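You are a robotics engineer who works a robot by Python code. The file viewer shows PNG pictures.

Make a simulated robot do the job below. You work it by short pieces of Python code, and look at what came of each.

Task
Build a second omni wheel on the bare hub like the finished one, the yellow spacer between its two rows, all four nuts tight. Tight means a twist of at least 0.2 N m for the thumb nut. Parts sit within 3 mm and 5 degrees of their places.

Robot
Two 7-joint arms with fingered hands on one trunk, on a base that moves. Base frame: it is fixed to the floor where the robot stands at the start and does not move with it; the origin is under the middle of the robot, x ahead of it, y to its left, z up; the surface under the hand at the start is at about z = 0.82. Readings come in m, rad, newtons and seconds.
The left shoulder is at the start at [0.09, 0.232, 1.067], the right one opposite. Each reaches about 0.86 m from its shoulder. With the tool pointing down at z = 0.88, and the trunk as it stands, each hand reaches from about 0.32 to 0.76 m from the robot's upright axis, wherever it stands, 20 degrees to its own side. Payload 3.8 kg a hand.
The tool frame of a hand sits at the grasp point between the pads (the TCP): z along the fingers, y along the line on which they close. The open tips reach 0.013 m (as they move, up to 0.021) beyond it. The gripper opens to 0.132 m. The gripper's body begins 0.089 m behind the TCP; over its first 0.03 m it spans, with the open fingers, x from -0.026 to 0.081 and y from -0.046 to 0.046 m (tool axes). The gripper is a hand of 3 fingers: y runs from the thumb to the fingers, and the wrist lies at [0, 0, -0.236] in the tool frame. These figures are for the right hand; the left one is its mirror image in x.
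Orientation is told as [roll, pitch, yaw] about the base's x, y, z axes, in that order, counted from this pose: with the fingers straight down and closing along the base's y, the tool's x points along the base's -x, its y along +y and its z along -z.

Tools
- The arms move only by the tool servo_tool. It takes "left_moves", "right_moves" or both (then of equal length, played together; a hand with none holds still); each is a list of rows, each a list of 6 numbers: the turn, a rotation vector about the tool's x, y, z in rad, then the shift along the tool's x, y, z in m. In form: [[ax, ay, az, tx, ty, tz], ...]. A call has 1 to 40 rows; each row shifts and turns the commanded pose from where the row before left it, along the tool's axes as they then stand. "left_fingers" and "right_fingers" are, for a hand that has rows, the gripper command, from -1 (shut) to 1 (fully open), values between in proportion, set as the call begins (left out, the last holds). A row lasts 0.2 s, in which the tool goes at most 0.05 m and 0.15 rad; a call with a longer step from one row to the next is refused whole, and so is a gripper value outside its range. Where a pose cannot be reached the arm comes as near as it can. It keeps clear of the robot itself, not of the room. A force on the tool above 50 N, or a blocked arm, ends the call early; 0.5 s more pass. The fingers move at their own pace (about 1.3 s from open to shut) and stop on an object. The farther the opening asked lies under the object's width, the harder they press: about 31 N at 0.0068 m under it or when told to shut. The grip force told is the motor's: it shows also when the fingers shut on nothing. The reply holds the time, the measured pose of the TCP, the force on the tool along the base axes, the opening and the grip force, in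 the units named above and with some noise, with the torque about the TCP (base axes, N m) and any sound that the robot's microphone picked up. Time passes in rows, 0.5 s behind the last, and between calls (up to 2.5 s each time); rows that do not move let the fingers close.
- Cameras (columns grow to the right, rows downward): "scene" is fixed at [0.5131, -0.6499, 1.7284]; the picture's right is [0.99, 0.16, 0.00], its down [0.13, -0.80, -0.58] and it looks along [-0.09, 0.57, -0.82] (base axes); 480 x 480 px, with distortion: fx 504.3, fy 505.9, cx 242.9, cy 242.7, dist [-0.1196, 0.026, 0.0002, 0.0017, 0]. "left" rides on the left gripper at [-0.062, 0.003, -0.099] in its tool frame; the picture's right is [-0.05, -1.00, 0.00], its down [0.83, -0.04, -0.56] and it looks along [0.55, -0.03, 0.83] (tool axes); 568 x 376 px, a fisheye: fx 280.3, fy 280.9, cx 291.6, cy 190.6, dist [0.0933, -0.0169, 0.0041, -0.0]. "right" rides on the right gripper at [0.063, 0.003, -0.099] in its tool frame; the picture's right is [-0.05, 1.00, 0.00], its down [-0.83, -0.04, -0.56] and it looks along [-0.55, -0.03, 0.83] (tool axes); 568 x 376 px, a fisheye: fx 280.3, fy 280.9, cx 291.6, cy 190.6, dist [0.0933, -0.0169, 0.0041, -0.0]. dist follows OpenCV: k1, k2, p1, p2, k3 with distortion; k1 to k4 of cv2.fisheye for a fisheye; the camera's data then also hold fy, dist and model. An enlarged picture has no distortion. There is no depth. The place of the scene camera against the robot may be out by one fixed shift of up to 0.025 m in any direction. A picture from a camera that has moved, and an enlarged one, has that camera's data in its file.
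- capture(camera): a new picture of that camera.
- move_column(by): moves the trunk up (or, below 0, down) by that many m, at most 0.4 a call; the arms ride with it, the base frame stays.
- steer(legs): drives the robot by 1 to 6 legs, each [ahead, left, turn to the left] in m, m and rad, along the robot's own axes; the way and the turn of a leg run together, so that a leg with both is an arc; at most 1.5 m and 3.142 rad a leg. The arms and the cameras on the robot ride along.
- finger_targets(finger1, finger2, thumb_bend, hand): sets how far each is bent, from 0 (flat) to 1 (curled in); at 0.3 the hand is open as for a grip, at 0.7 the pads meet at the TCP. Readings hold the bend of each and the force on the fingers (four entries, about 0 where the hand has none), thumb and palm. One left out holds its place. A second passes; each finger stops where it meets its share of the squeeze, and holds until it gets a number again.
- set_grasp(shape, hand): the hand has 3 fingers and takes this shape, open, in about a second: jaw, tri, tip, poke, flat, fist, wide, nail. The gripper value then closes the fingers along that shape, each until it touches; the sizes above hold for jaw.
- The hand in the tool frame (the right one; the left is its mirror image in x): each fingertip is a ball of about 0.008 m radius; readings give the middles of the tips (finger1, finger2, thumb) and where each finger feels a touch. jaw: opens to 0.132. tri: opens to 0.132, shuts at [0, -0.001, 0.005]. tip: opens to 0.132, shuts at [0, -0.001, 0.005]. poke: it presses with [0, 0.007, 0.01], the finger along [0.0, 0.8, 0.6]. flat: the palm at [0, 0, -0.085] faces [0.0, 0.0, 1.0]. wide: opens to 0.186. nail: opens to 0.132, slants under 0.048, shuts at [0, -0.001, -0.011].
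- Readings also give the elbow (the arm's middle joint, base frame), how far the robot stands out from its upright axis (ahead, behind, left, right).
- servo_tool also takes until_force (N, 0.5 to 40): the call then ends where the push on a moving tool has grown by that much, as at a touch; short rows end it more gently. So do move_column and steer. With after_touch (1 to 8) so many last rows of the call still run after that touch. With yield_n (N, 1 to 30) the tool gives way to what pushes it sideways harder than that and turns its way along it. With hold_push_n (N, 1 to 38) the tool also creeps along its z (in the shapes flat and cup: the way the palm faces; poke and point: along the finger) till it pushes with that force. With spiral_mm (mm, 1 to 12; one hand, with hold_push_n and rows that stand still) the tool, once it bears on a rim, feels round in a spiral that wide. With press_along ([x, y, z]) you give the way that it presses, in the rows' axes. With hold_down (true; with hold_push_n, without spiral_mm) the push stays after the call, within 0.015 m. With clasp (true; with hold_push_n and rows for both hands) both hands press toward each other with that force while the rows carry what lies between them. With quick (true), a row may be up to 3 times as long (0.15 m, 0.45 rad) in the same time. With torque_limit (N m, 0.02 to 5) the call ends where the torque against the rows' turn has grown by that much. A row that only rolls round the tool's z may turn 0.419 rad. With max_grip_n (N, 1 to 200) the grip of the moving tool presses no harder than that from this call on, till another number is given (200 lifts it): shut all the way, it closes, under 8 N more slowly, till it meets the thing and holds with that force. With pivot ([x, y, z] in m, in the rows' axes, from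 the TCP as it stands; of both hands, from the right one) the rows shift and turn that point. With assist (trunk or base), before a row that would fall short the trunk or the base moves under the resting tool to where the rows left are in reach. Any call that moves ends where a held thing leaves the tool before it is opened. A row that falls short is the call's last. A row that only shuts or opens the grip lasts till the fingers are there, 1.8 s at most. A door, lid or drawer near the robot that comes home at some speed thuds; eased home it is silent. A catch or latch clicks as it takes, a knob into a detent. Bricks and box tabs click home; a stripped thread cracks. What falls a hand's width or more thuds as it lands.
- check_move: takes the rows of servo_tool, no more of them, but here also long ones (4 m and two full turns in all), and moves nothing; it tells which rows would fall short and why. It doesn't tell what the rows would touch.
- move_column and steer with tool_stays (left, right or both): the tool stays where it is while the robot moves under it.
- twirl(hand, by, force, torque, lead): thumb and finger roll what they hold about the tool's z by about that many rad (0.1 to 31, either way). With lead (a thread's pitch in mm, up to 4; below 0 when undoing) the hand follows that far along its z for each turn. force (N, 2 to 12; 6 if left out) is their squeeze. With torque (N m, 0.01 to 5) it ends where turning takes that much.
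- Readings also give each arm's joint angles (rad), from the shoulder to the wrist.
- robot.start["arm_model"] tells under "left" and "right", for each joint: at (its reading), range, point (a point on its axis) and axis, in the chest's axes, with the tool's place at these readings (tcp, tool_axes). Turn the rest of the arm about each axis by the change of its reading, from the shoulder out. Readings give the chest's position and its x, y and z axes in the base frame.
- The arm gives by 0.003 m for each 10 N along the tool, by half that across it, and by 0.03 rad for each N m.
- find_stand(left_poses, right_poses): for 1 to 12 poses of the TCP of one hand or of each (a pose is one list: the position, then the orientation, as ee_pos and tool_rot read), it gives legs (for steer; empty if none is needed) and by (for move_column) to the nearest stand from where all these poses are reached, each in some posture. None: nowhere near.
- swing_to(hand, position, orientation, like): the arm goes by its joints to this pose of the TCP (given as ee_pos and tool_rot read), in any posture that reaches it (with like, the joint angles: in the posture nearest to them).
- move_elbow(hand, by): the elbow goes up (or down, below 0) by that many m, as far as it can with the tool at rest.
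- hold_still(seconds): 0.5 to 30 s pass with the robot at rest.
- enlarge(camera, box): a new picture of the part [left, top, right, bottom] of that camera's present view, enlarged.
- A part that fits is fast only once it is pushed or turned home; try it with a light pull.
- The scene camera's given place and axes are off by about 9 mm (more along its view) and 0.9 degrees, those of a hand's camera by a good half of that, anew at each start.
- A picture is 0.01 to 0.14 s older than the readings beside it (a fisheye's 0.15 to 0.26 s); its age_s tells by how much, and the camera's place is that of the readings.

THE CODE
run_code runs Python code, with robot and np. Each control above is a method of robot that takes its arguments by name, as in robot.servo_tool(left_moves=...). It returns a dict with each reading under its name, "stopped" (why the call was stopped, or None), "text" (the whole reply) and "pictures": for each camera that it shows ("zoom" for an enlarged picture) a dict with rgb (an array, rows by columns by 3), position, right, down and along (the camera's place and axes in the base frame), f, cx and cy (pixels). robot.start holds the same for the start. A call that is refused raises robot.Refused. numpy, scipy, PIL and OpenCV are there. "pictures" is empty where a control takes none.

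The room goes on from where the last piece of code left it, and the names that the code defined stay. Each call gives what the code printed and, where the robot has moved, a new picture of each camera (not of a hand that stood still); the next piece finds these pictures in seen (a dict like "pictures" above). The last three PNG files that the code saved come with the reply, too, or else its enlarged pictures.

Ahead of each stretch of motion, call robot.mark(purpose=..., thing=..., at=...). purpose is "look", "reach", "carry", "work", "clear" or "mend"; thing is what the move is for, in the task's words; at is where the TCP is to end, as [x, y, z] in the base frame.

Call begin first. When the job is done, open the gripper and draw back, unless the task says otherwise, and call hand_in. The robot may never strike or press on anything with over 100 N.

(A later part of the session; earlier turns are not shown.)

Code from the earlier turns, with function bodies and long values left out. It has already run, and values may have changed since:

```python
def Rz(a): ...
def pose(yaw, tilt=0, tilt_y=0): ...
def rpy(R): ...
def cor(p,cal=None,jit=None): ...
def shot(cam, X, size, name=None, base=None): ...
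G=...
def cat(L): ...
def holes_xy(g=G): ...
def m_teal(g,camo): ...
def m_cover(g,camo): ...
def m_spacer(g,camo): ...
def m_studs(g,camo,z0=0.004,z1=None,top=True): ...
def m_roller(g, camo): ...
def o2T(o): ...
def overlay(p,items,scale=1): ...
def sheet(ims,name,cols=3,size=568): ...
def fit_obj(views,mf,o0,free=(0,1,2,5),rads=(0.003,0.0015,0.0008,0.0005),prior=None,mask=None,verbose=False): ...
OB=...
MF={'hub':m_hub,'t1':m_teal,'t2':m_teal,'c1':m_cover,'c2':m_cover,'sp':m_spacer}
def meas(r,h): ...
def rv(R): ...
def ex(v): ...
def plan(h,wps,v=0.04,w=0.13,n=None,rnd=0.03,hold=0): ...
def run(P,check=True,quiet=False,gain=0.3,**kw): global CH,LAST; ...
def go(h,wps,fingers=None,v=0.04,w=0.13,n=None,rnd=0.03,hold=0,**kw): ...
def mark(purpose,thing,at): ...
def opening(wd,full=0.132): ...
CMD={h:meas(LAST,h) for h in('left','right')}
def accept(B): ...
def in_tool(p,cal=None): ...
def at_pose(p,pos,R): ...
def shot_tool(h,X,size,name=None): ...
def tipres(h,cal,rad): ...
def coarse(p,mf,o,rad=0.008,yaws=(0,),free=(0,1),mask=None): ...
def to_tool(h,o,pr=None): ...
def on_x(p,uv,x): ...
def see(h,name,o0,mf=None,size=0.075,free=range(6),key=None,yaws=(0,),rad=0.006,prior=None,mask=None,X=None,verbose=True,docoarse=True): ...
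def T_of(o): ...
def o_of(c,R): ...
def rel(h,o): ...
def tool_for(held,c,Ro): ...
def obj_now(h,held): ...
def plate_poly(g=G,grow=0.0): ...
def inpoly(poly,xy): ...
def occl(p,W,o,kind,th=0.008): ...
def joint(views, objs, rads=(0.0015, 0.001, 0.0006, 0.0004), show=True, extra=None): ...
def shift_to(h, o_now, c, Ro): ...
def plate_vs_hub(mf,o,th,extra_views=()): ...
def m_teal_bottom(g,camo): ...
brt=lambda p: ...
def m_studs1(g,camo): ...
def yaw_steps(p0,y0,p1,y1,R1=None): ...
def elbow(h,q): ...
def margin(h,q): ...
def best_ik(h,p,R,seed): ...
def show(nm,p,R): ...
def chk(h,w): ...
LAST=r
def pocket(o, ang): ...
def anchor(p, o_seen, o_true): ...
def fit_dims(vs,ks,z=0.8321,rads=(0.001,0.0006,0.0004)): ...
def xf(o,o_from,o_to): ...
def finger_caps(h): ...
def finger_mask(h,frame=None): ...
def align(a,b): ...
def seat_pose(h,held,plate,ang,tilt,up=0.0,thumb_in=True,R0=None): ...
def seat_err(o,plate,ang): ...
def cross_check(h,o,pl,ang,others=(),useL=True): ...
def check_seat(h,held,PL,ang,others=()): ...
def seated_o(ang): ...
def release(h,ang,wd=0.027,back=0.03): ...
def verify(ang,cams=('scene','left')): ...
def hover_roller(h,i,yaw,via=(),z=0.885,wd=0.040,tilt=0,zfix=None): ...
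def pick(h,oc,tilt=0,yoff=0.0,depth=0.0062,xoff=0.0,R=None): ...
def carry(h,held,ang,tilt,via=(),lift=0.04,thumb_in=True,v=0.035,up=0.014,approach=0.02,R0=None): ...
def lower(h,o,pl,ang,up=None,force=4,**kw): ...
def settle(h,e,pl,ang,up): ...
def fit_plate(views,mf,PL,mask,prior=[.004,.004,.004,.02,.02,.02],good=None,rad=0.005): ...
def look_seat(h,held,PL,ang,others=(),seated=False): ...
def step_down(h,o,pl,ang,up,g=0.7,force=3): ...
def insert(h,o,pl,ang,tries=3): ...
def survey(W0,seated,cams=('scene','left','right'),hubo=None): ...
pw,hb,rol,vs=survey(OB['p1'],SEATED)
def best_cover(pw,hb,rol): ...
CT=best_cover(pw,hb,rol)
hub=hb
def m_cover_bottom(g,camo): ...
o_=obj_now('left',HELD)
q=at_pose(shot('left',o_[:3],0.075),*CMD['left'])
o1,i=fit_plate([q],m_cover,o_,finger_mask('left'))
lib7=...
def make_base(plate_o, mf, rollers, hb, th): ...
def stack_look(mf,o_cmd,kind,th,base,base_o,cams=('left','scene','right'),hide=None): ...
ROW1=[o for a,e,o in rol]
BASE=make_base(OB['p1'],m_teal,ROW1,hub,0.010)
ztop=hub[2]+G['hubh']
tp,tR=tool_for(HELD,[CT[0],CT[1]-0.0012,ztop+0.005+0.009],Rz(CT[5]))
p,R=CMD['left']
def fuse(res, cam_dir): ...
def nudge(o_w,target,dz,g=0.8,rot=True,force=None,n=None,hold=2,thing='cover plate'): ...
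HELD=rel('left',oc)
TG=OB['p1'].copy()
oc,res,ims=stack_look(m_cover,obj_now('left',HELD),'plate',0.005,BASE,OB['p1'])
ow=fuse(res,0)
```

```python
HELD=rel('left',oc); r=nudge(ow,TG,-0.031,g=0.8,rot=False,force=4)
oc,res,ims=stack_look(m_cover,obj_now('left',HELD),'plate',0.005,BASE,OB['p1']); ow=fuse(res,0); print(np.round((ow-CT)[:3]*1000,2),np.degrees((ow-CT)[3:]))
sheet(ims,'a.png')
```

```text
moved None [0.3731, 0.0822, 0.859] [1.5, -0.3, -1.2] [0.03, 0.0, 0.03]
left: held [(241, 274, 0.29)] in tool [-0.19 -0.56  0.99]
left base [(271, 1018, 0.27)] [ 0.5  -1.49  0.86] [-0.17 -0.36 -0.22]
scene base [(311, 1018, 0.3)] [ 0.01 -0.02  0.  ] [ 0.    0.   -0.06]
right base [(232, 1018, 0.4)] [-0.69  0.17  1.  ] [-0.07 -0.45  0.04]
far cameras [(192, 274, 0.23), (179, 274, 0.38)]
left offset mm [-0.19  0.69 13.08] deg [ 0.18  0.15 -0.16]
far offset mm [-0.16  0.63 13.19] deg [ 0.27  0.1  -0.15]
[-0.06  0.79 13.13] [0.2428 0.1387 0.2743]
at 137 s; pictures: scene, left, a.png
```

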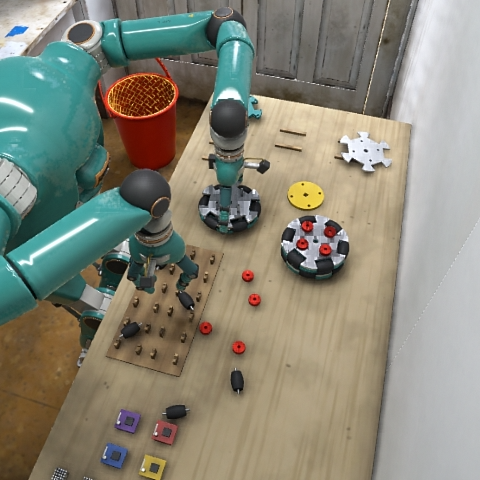

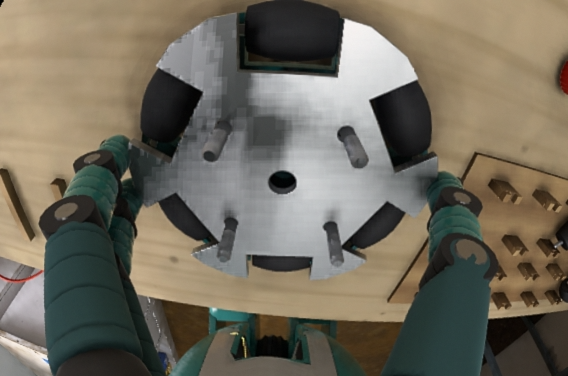

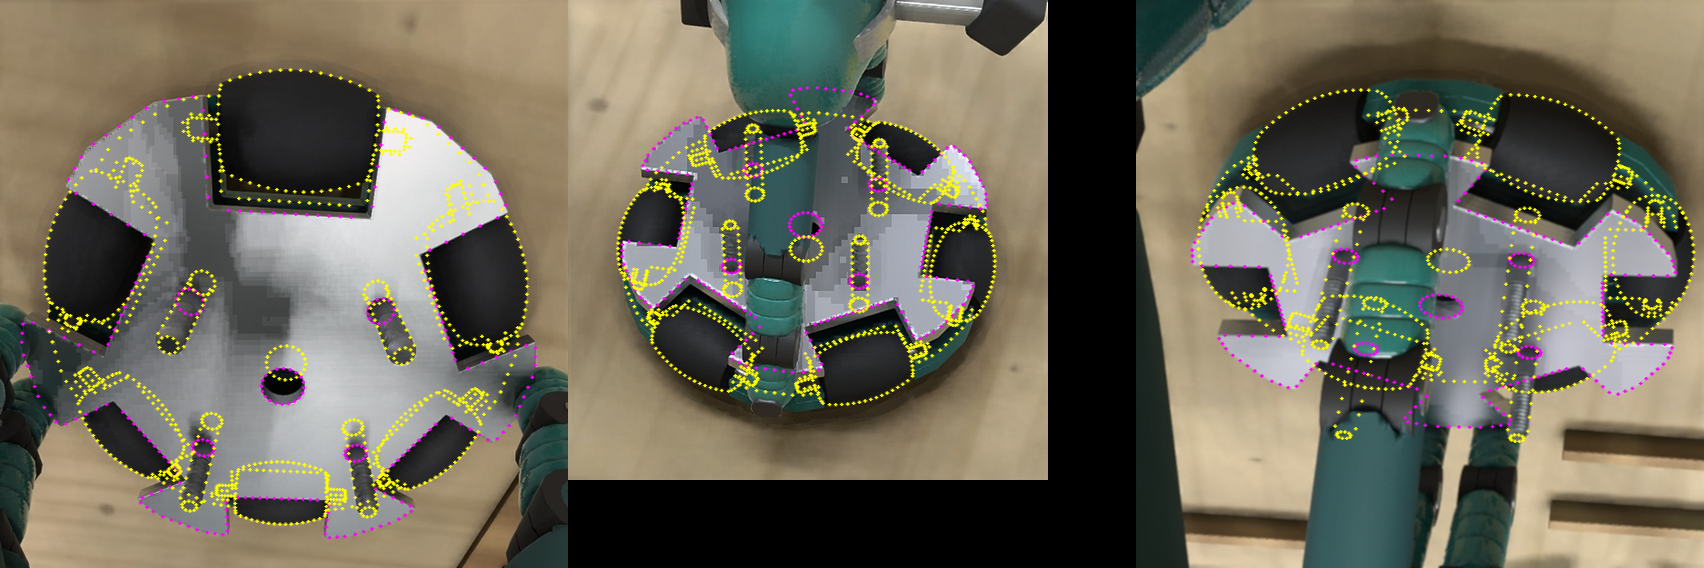

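```python
def clearance(ow,pw,rol):
    d=(ow[:2]-pw[:2])*1000; da=ow[5]-pw[5]
    return np.round([e[1]-(d@[-np.sin(np.radians(a)),np.cos(np.radians(a))]+60*da) for a,e,o in rol],2)
r=nudge(ow,CT,-0.0008,g=0.9,rot=True,n=2,hold=1)
HELD=rel('left',oc) if False else HELD
oc,res,ims=stack_look(m_cover,obj_now('left',HELD),'plate',0.005,BASE,OB['p1']); ow=fuse(res,0); print(np.round((ow-CT)[:3]*1000,2),np.degrees((ow-CT)[3:]),clearance(ow,OB['p1'],rol))
```

```text
moved None [0.3745, 0.0814, 0.8585] [2.0, 0.1, -0.9] [-0.02, 0.0, 0.03]
left: held [(240, 274, 0.29)] in tool [-0.15 -0.51  0.99]
left base [(265, 1018, 0.28)] [ 0.31 -1.27  0.47] [ 0.09 -0.44 -0.  ]
scene base [(288, 1018, 0.29)] [ 0.   -0.05  0.  ] [ 0.    0.   -0.05]
right base [(226, 1018, 0.39)] [-0.47  0.38  0.75] [-0.08 -0.46  0.07]
far cameras [(199, 274, 0.25), (184, 274, 0.4)]
left offset mm [ 0.04 -0.13 12.67] deg [-0.21 -0.06 -0.61]
far offset mm [ 0.02 -0.3  12.78] deg [-0.17 -0.08 -0.59]
[ 0.12 -0.04 12.72] [-0.1717 -0.0584 -0.1679] [ 0.01  0.83 -0.34 -0.57 -0.27  0.37]
at 138 s; pictures: scene, 1019_zoom.png, 1021_zoom.png, 1023_zoom.png
```

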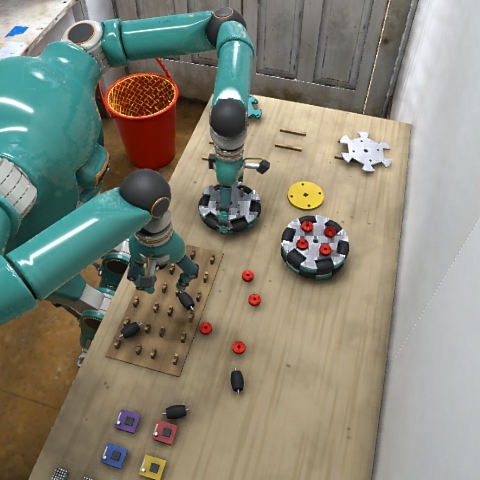

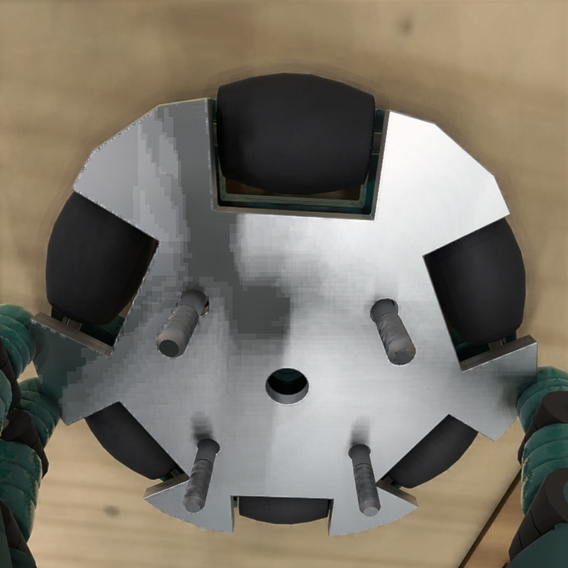

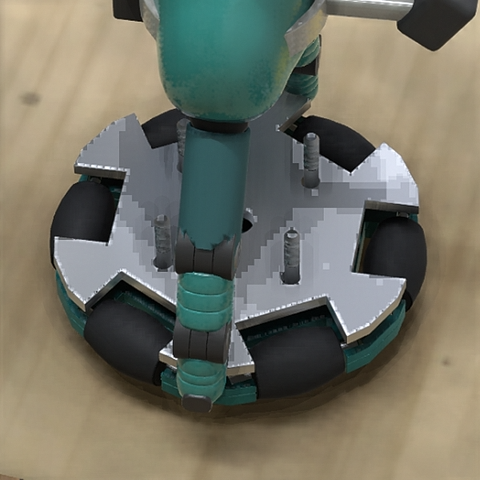

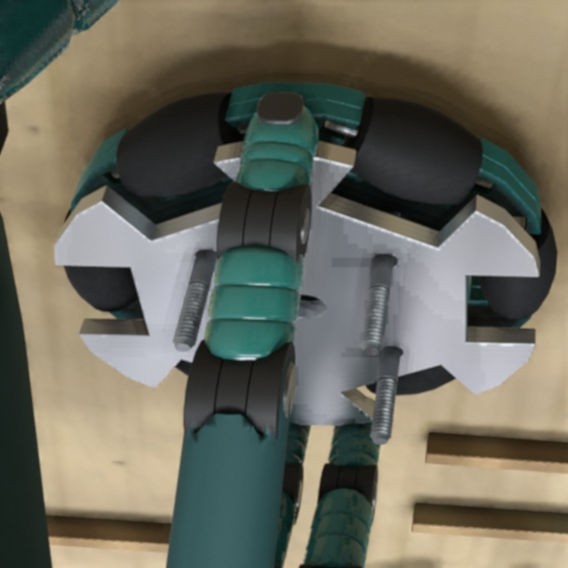

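```python
r=nudge(ow,CT,-0.0085,g=0.5,rot=False,force=6,n=5,hold=2)
oc,res,ims=stack_look(m_cover,obj_now('left',HELD),'plate',0.005,BASE,OB['p1']); ow=fuse(res,0); print(np.round((ow-CT)[:3]*1000,2),np.degrees((ow-CT)[3:]),clearance(ow,OB['p1'],rol))
```

```text
moved None [0.3735, 0.0816, 0.8507] [3.0, 0.0, 1.6] [0.06, 0.02, 0.01]
left: held [(234, 274, 0.29)] in tool [-0.37 -0.36  0.95]
left base [(290, 1018, 0.25)] [ 0.51 -1.17 -0.21] [ 0.05 -0.39 -0.07]
scene base [(257, 1018, 0.27)] [-0.01 -0.03  0.  ] [ 0.    0.   -0.05]
right base [(233, 1018, 0.37)] [-0.69  0.21  0.91] [-0.08 -0.37  0.07]
far cameras [(203, 274, 0.2), (178, 274, 0.45)]
left offset mm [-0.06 -0.07  4.89] deg [-0.11  0.06 -0.54]
far offset mm [-0.04 -0.18  5.02] deg [ 0.07 -0.05 -0.57]
[0.06 0.02 4.95] [-0.0075  0.0159 -0.129 ] [-0.05  0.85 -0.47 -0.52 -0.29  0.27]
at 139 s; pictures: scene, left, 1030_zoom.png, 1032_zoom.png, 1034_zoom.png
```

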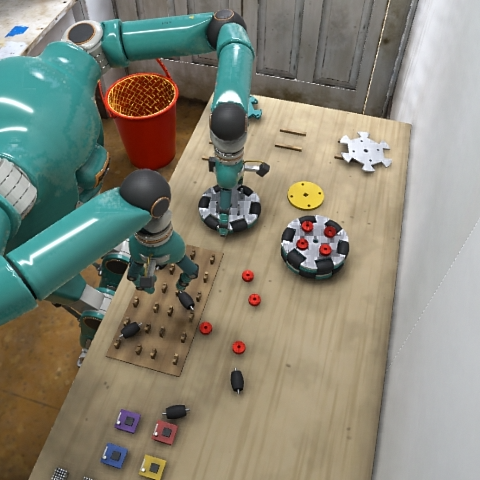

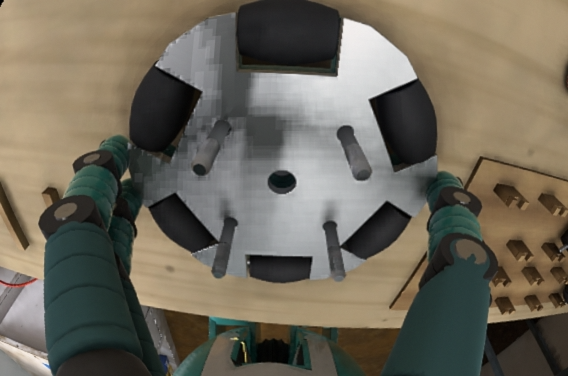

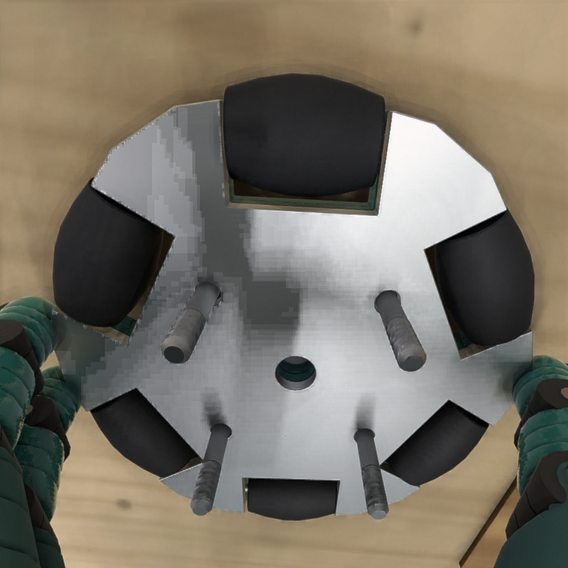

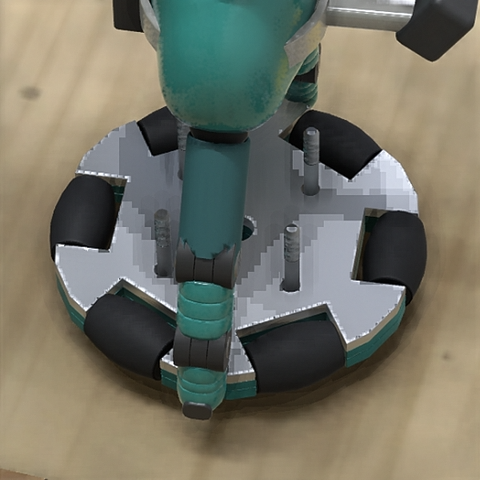

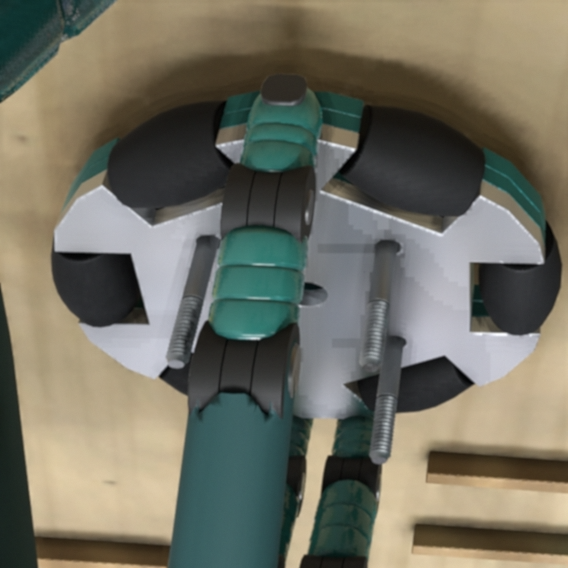

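```python
p,R=CMD['left']; mark('clear','cover plate',p+[0,0,0.055])
r=run({'left':[(p,R)]+plan('left',[(p+[0,0,0.055],R)],v=0.03)},left_fingers=opening(0.148,0.186),quiet=True)
hv=np.r_[OB['sp'][:2]+[0,-0.001],0.866]
mark('reach','yellow spacer',hv)
r=go('left',[(np.r_[hv[:2],0.915],pose(-28.5)),(hv,pose(-28.5))],fingers=opening(0.102,0.186),hold=2)
osp,q=see('left','sp',OB['sp'],size=0.05,mask=finger_mask('left'),prior=[.004]*3+[.004,.004,.05]); print('in tool',to_tool('left',osp))
OB['k1']=OB['p1']+[0,0,0.005,0,0,0]; MF['k1']=m_cover
p=cor(shot('scene',OB['k1'][:3],0.075))
def rollmask(rl):
    def f(p,W,uv):
        m=np.zeros(len(W),bool)
        for o in rl: m|=occl(p,W,o,'roller')
        return m
    return f
ok1,i=fit_obj([p],m_cover,OB['k1'],(0,1,5),mask=rollmask(ROW1),verbose=True); OB['k1']=ok1
hb,i=fit_obj([p],lambda g,c:m_studs(g,c,z0=0.018),hub,(0,1,5),rads=(0.001,0.0006,0.0004),verbose=True)
pt=in_tool(shot_tool('left',np.array(r['left_fingertips']),0.02))
sheet([overlay(q,[(m_spacer,osp)]),overlay(p,[(m_cover,ok1)]),pt['rgb']],'a.png')
```

```text
left t=143.6 stop=None pos=[0.5436 0.1571 0.8667] rot=[  0.2   0.2 -28.4] F=[-0.4, 0.7, -0.6] T=[-0.04, -0.03, -0.07] w=0.0990 grip=0.0
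   q=[2.098, 0.656, -1.342, 1.044, -1.482, 1.611, -1.218] tips=[[-0.0121, 0.0576, 0.0045], [0.012, 0.0578, 0.0052], [-0.0004, -0.0597, 0.0038]] ff=[0.0, 0.1, 0.1, 0.0, 0.0, 0.0]
   left joints allow a turn about the tool's z of: [1.745, -4.189]
   rows 10 err mm [0.1 1.2 0.7] deg [0.23 0.07 0.08]
[0.5431 0.1548 0.8274] [-0.5221  0.1254 61.252 ] [(112, 128, 0.34)]
in tool [-0.0003 -0.0015  0.0388  3.1316 -0.0031  1.5756]
[0.3736 0.0817 0.8491] [-0.0135 -0.0123 -0.2158] [(245, 274, 0.12)]
[0.3741 0.0824 0.8338] [ 0.0047  0.0128 -0.2668] [(109, 120, 0.27)]
at 144 s; pictures: scene, left, a.png
```

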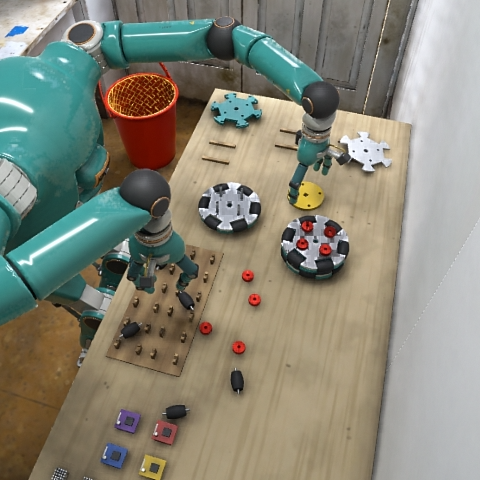

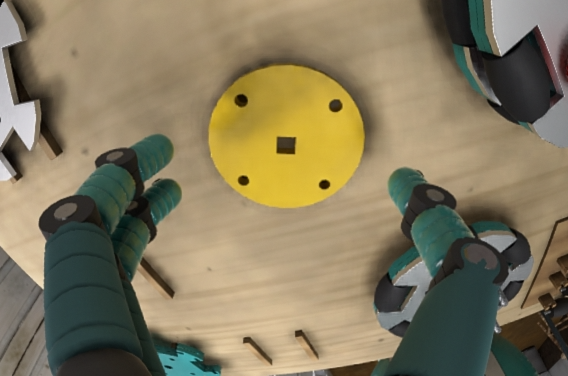

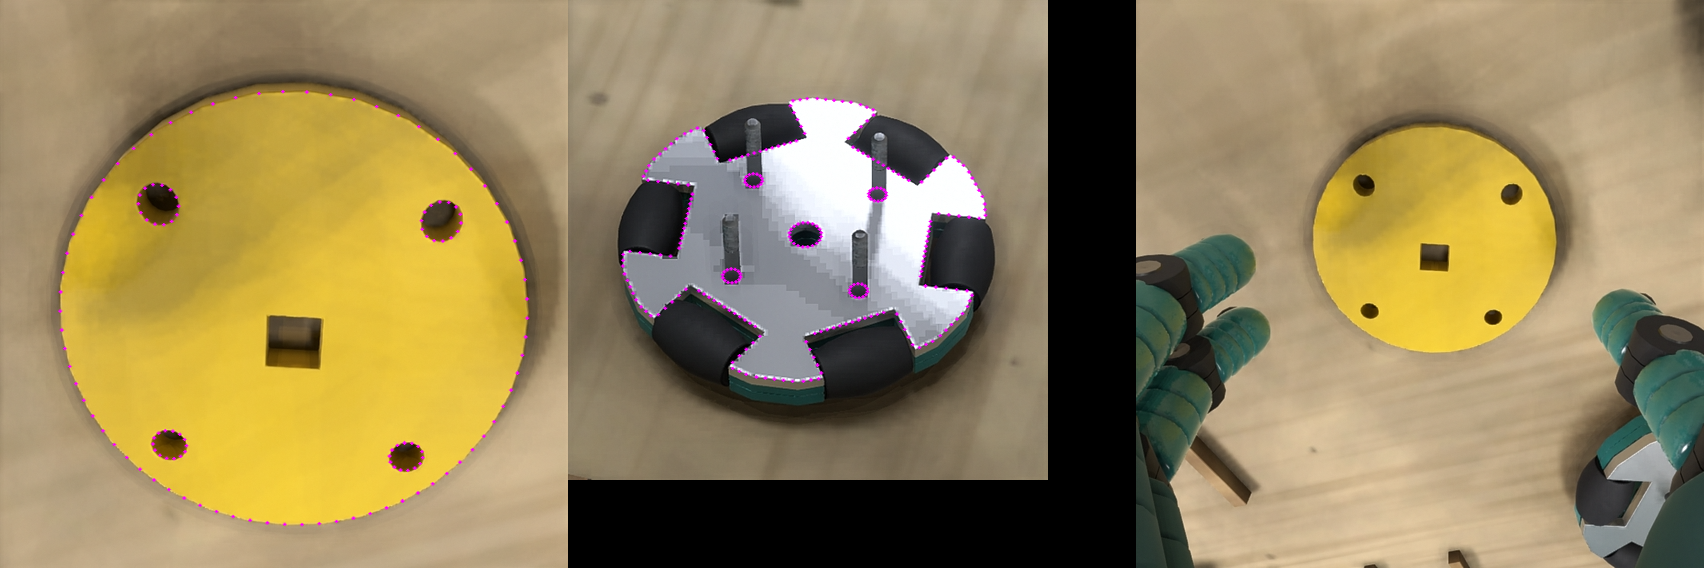

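```python
Rg=pose(np.degrees(osp[5])-90); tg=osp[:3]-Rg@np.array([0.0,-0.0010,0.0045-0.002])
mark('reach','yellow spacer',tg+[0,0,0.001])
r=go('left',[(tg+[0,0,0.018],Rg),(tg+[0,0,0.008],Rg)],v=0.02,quiet=True)
r=run({'left':[(tg+[0,0,z],Rg) for z in(0.005,0.003,0.0015,0.0,-0.001)]},until_force=3,gain=0)
o_,q=see('left','sp',osp,size=0.05,mask=finger_mask('left'),prior=[.004]*3+[.004,.004,.05]); print('in tool',to_tool('left',o_))
```

```text
left t=145.9 stop=stopped in row 4 (left hand): the force on the tool changed by as much as was asked; the commanded pose now lies on the row's line, as far along as the tool got pos=[0.543  0.1556 0.8338] rot=[ -0.1   0.1 -28.9] F=[-0.9, -0.3, -0.7] T=[-0.02, -0.01, -0.01] w=0.0991 grip=0.0
   q=[2.047, 0.649, -1.354, 1.059, -1.506, 1.555, -1.216] tips=[[-0.0118, 0.0592, 0.0048], [0.0121, 0.0592, 0.0047], [-0.0004, -0.0597, 0.0038]] ff=[0.1, 0.1, 0.1, 0.0, 0.0, 0.0]
   left joints allow a turn about the tool's z of: [1.745, -4.189] | stopped in row 4 (left hand): the force on the tool changed by as much as was asked; the commanded pose now lies on the row's line, as far along as the tool got
   rows 5 err mm [-0.6 -0.1  4.9] deg [-0.02  0.08 -0.19]
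[0.5423 0.1553 0.8288] [-0.2669  0.1956 61.2248] [(115, 128, 0.35)]
in tool [ 0.0004 -0.0006  0.005   3.1359 -0.0024  1.568 ]
at 146 s; pictures: scene, left, 1052_zoom.png
```

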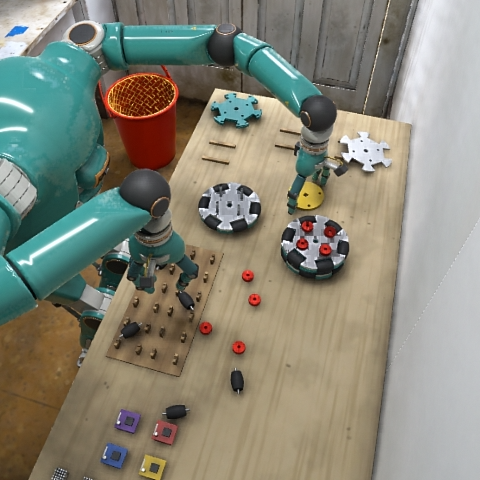

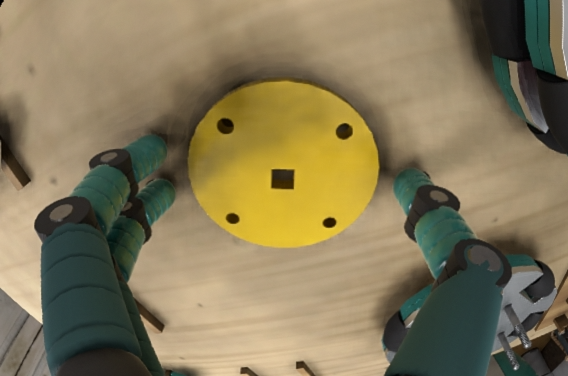

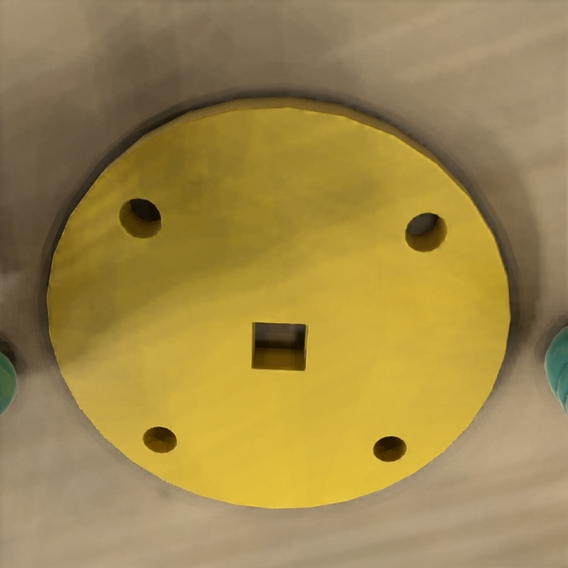

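```python
p,R=CMD['left']; tg=p+[0,0,-0.0013]
mark('reach','yellow spacer',tg)
r=run({'left':[(tg,R)]*4},left_fingers=opening(0.072,0.186),max_grip_n=12,gain=0)
o_,q=see('left','sp',o_,size=0.05,mask=finger_mask('left'),prior=[.004]*3+[.01,.01,.05]); print('in tool',to_tool('left',o_))
HELD=rel('left',o_); mark('carry','yellow spacer',tg+[0,0,0.03])
r=go('left',[(tg+[0,0,0.03],R)],v=0.012)
o_=obj_now('left',HELD); q=at_pose(shot('left',o_[:3],0.05),*CMD['left']); o1,i=fit_plate([q],m_spacer,o_,finger_mask('left'),good=80); print(i,'in tool',to_tool('left',o1))
```

```text
left t=147.1 stop=None pos=[0.544  0.1575 0.8337] rot=[  0.3  -0.1 -28.9] F=[0.9, -0.1, 1.7] T=[0.1, -0.04, 0.02] w=0.0784 grip=11.9
   q=[2.047, 0.653, -1.356, 1.063, -1.51, 1.555, -1.215] tips=[[-0.0124, 0.0461, 0.0051], [0.0123, 0.0468, 0.0054], [-0.0001, -0.0513, 0.0045]] ff=[5.9, 5.9, 0.0, 0.0, 9.4, 0.0]
   left joints allow a turn about the tool's z of: [1.745, -4.189]
   rows 4 err mm [1.  1.9 1.2] deg [ 0.25 -0.27  0.06]
[0.5425 0.1547 0.8268] [-0.2096  0.2879 61.195 ] [(105, 128, 0.32)]
in tool [-0.     -0.001   0.0057  3.1369 -0.004   1.5685]
left t=148.4 stop=None pos=[0.5436 0.1566 0.862 ] rot=[ -0.1   0.1 -28.9] F=[0.1, 0.1, 0.4] T=[0.0, 0.0, -0.02] w=0.0757 grip=12.0
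   q=[2.087, 0.66, -1.339, 1.052, -1.487, 1.6, -1.223] tips=[[-0.012, 0.045, 0.005], [0.0127, 0.0448, 0.0048], [-0.0001, -0.0513, 0.0045]] ff=[5.6, 5.6, 0.0, 0.1, 10.6, 0.0]
   left joints allow a turn about the tool's z of: [1.745, -4.189]
   rows 5 err mm [ 0.6  1.  -0.5] deg [-0.05  0.03  0.06]
[(99, 128, 0.39)] in tool [-0.     -0.0026  0.0058  3.1382 -0.0041  1.5652]
at 148 s; pictures: scene, left, 1057_zoom.png, 1061_zoom.png
```

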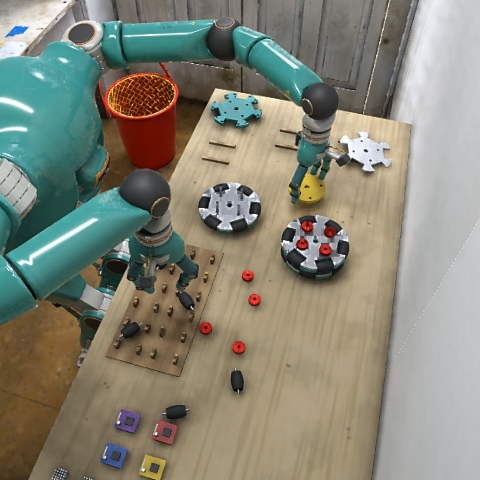

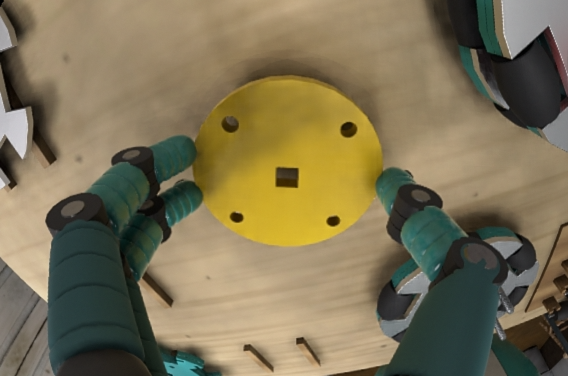

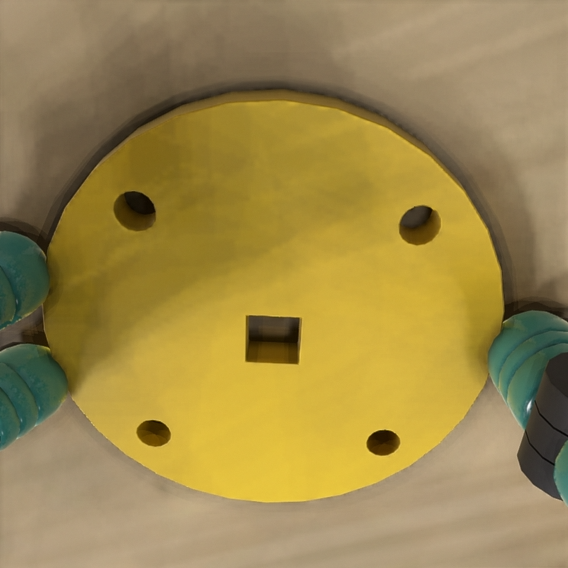

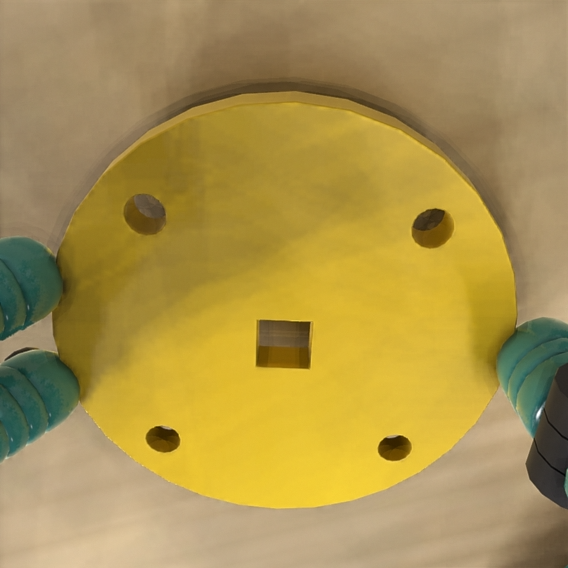

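```python
hub=hb; BASE=make_base(OB['k1'],m_cover,ROW1,hub,0.015)
TG=hub.copy(); TG[3:5]=0
HELD=rel('left',o1)
tp,tR=tool_for(HELD,[TG[0]+0.0005,TG[1]-0.0012,ztop+0.008+0.009],Rz(TG[5]+np.pi/2))
print(np.degrees(rpy(tR)))
p,R=CMD['left']; mark('carry','yellow spacer',tp)
r=go('left',[([p[0]-0.005,p[1],0.93],None),([tp[0],tp[1],0.935],tR),(tp,tR)],v=0.03,w=0.12,rnd=0.02,hold=2)
TG[5]+=np.pi/2
oc,res,ims=stack_look(m_spacer,obj_now('left',HELD),'disc',0.008,BASE,OB['k1']); ow=fuse(res,0); print(np.round((ow-TG)[:3]*1000,2),np.degrees((ow-TG)[3:]))
sheet(ims,'a.png')
```

```text
[ 0.2312  0.1975 -0.5899]
left t=151.1 stop=None pos=[0.3759 0.0841 0.9037] rot=[ 0.2  0.2 -0.5] F=[-1.0, -1.1, 0.0] T=[0.0, -0.03, -0.01] w=0.0756 grip=12.0
   q=[2.185, 0.735, -1.304, 1.717, -1.374, 1.609, -0.106] tips=[[-0.012, 0.045, 0.005], [0.0127, 0.0448, 0.0048], [-0.0001, -0.0513, 0.0045]] ff=[5.6, 5.5, 0.0, 0.1, 10.4, 0.0]
   left joints allow a turn about the tool's z of: [2.793, -3.142]
   rows 13 err mm [ 1.3  0.4 -0.3] deg [-0.06 -0.03  0.07]
left: held [(100, 128, 0.45)] in tool [-0.36 -2.74  5.74]
left base [(183, 922, 0.3)] [-1.29 -2.26  0.12] [ 0.12 -0.53 -0.37]
scene base [(332, 922, 0.22)] [-0.02  0.03  0.  ] [0.   0.   0.01]
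right base [(398, 922, 0.39)] [-0.83  0.18  1.26] [ 0.07 -0.39  0.15]
far cameras [(89, 128, 0.27), (73, 128, 0.53)]
left offset mm [ 3.41  1.78 48.95] deg [ 0.57 -0.19 90.12]
far offset mm [ 2.87  0.8  49.42] deg [ 0.24 -0.03 90.04]
[ 2.48  1.06 64.41] [ 0.4014 -0.1116  0.3455]
at 151 s; pictures: scene, left, a.png
```

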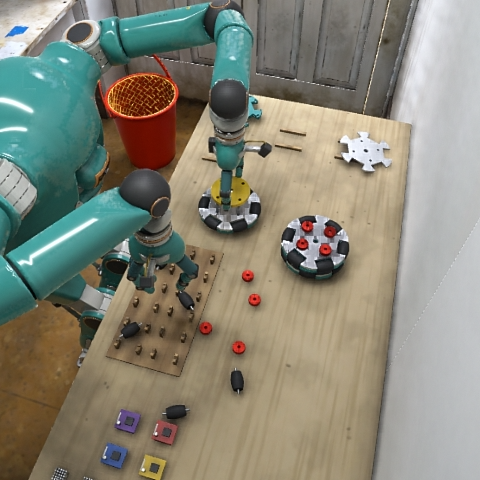

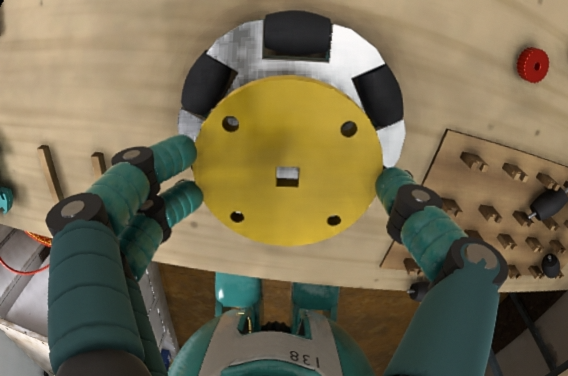

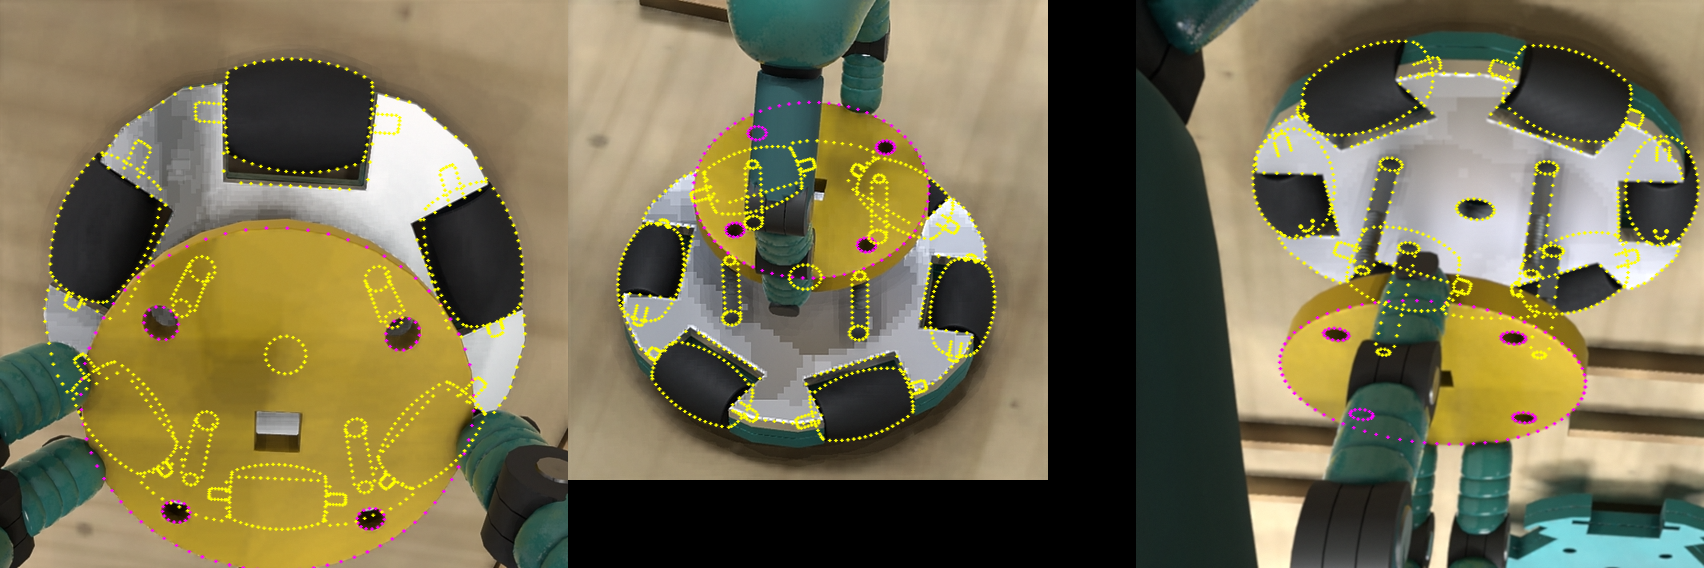

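```python
HELD=rel('left',oc); ow[1]-=0.0003
nudge(ow,TG,-0.007,g=0.7,thing='yellow spacer')
oc,res,ims=stack_look(m_spacer,obj_now('left',HELD),'disc',0.008,BASE,OB['k1']); ow=fuse(res,0); print(np.round((ow-TG)[:3]*1000,2),np.degrees((ow-TG)[3:]))
c,Rp=o2T(oc); z=[shot('left',c+Rp@h_,0.008)['rgb'] for h_ in holes_xy()]
sheet([(255*(a/255.)**0.7).astype(np.uint8) for a in z]+ims[:2],'a.png')
```

```text
moved None [0.3753, 0.0836, 0.8977] [0.0, -0.2, 0.1] [-0.03, -0.03, -0.03]
left: held [(98, 128, 0.43)] in tool [-0.19 -2.7   5.79]
left base [(182, 922, 0.28)] [-1.65 -1.69  0.2 ] [ 0.05 -0.37 -0.3 ]
scene base [(317, 922, 0.22)] [ 0.15 -0.12  0.  ] [0.   0.   0.02]
right base [(360, 922, 0.36)] [-0.74  0.13  1.07] [ 0.05 -0.36  0.14]
far cameras [(89, 128, 0.27), (88, 128, 0.42)]
left offset mm [ 1.7   0.64 41.85] deg [-0.12 -0.11 89.74]
far offset mm [ 1.55  0.72 41.87] deg [-0.23 -0.14 89.59]
[ 1.1  -0.02 57.08] [-0.175  -0.1264 -0.0665]
at 152 s; pictures: scene, left, a.png
```

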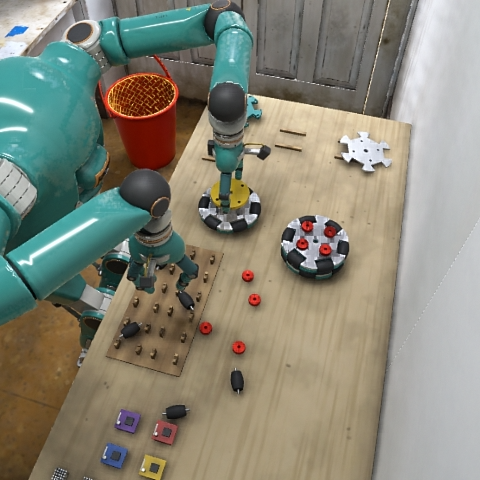

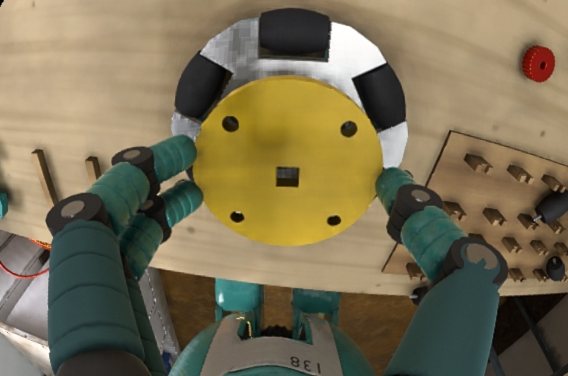

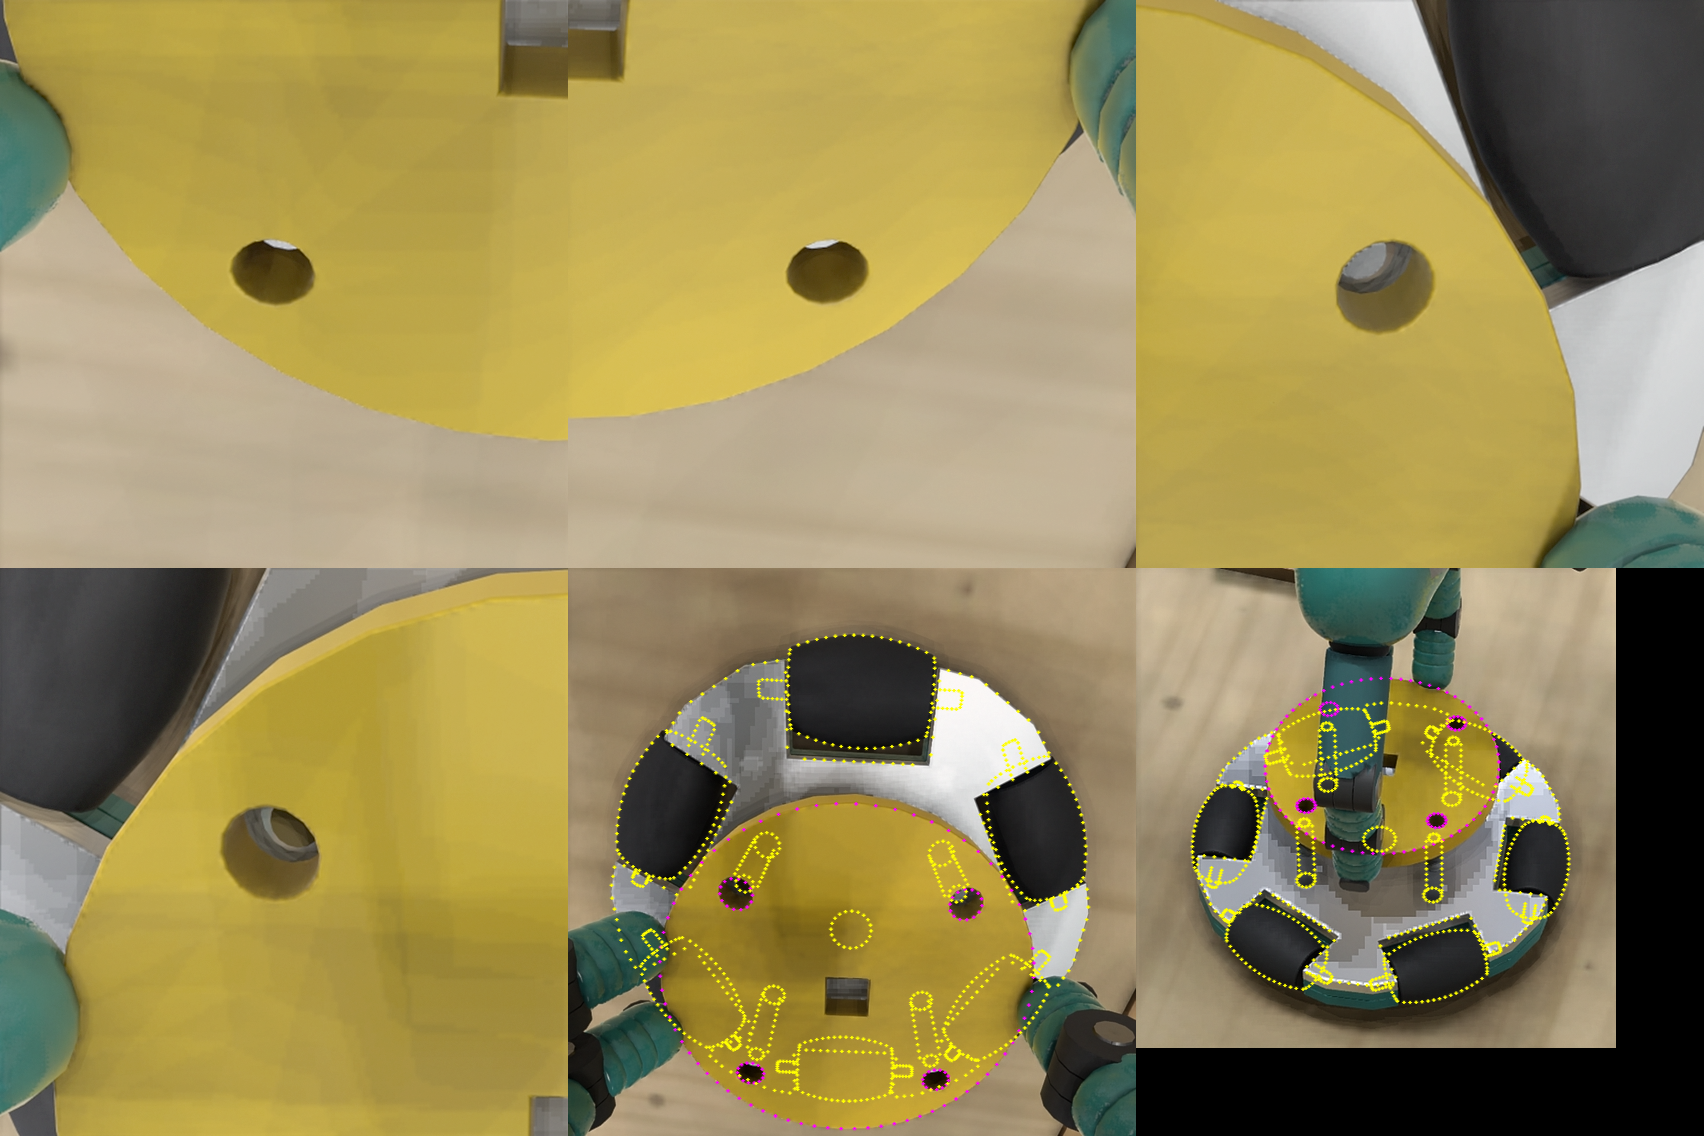

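```python
HELD=rel('left',oc)
r=nudge(ow,TG,-0.035,g=0.95,rot=False,force=4,thing='yellow spacer',n=12)
oc,res,ims=stack_look(m_spacer,obj_now('left',HELD),'disc',0.008,BASE,OB['k1']); ow=fuse(res,0); print(np.round((ow-TG)[:3]*1000,2),np.degrees((ow-TG)[3:]))
sheet(ims,'a.png')
```

```text
moved stopped in row 14 (left hand): the force on the tool changed by as much as was asked; the commanded pose now lies on the row's line, as far along as the tool got [0.3722, 0.0826, 0.864] [1.5, 0.3, 1.0] [-0.05, -0.04, 0.03]
left: held [(77, 128, 0.54)] in tool [-0.52 -2.46  6.05]
left base [(364, 922, 0.31)] [-0.63 -1.74  1.2 ] [ 0.16 -0.21 -0.16]
scene base [(367, 922, 0.26)] [ 0.14 -0.12  0.  ] [0.   0.   0.01]
right base [(354, 922, 0.39)] [-0.6   0.32  0.96] [-0.03 -0.35  0.18]
far cameras [(84, 128, 0.28), (76, 128, 0.27)]
left offset mm [-0.23  0.21  7.68] deg [-0.03  0.39 89.63]
far offset mm [-0.02  0.11  8.04] deg [-0.11  0.02 89.65]
[-0.53 -0.45 23.09] [-0.0652  0.2094 -0.0949]
at 156 s; pictures: scene, left, a.png
```

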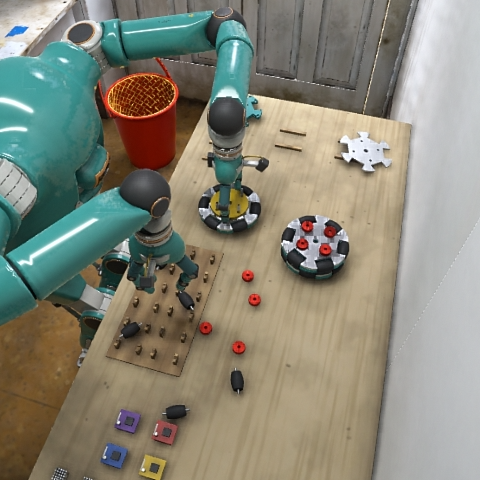

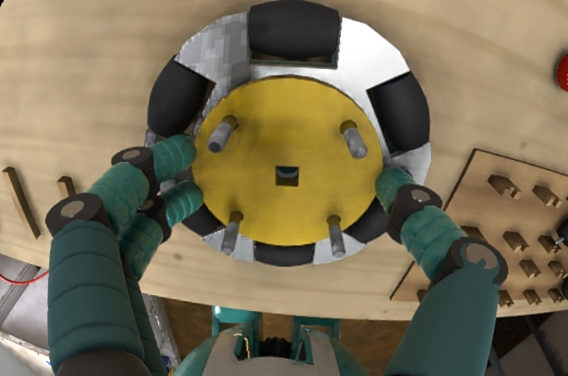

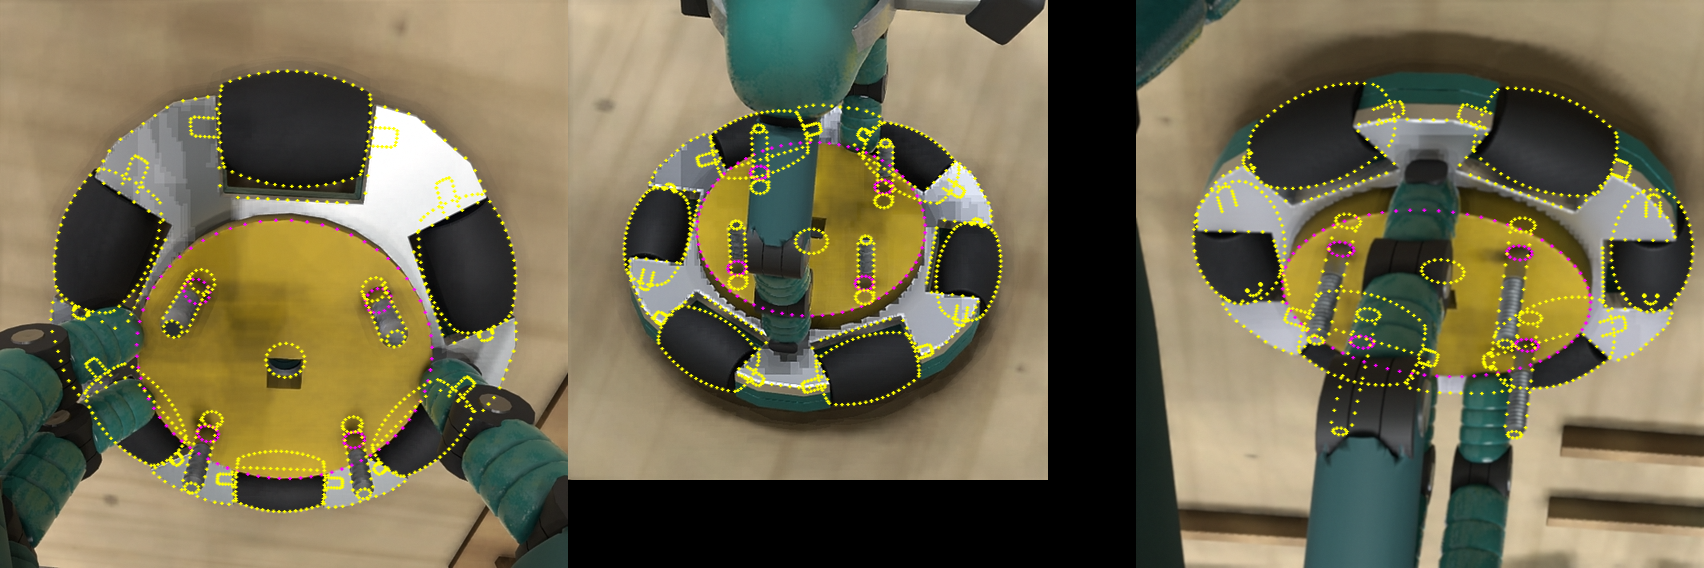

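```python
OB['s1']=res['far'].copy(); OB['s1'][2]=OB['k1'][2]+0.008; OB['s1'][3:5]=0
p,R=CMD['left']; mark('clear','yellow spacer',p+[0,0,0.045])
r=run({'left':[(p+[0,0,0.0005],R)]+plan('left',[(p+[0,0,0.045],R)],v=0.03)},left_fingers=opening(0.087,0.186),quiet=True)
hv=np.r_[OB['t2'][:2]+[0,-0.001],0.872]
mark('reach','teal seat plate',hv)
r=go('left',[(np.r_[hv[:2],0.925],pose(22.9)),(hv,pose(22.9))],fingers=opening(0.156,0.186),hold=2)
ot2,q=see('left','t2',OB['t2'],mask=finger_mask('left')); print('in tool',to_tool('left',ot2))
p=cor(shot('scene',OB['k1'][:3],0.075))
o,i=fit_obj([p],m_spacer,OB['s1'],(0,1,5),verbose=True); OB['s1']=o
sheet([overlay(q,[(m_teal,ot2)]),overlay(p,[(m_spacer,o)])],'a.png',2)
```

```text
left t=160.8 stop=None pos=[0.3365 0.4312 0.871 ] rot=[-0.1  0.2 23. ] F=[0.2, 0.1, -0.9] T=[-0.01, 0.02, 0.02] w=0.1569 grip=0.0
   q=[1.826, 1.778, -1.246, 2.135, -1.351, 1.471, -0.372] tips=[[-0.0108, 0.0858, -0.0017], [0.0122, 0.0859, -0.0022], [-0.0001, -0.0878, -0.0025]] ff=[0.0, 0.0, 0.0, 0.1, 0.1, 0.0]
   left joints allow a turn about the tool's z of: [2.618, -3.316]
   rows 14 err mm [ 0.9 -0.1 -1. ] deg [-0.12  0.14  0.13]
[0.3364 0.4294 0.839 ] [-0.2112 -0.1635 82.7309] [(370, 370, 0.11)]
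in tool [ 0.0002 -0.0019  0.0327  3.1373  0.0036  2.098 ]
[0.3736 0.0817 0.8571] [ 0.      0.     89.7752] [(110, 128, 0.33)]
at 161 s; pictures: scene, left, a.png
```

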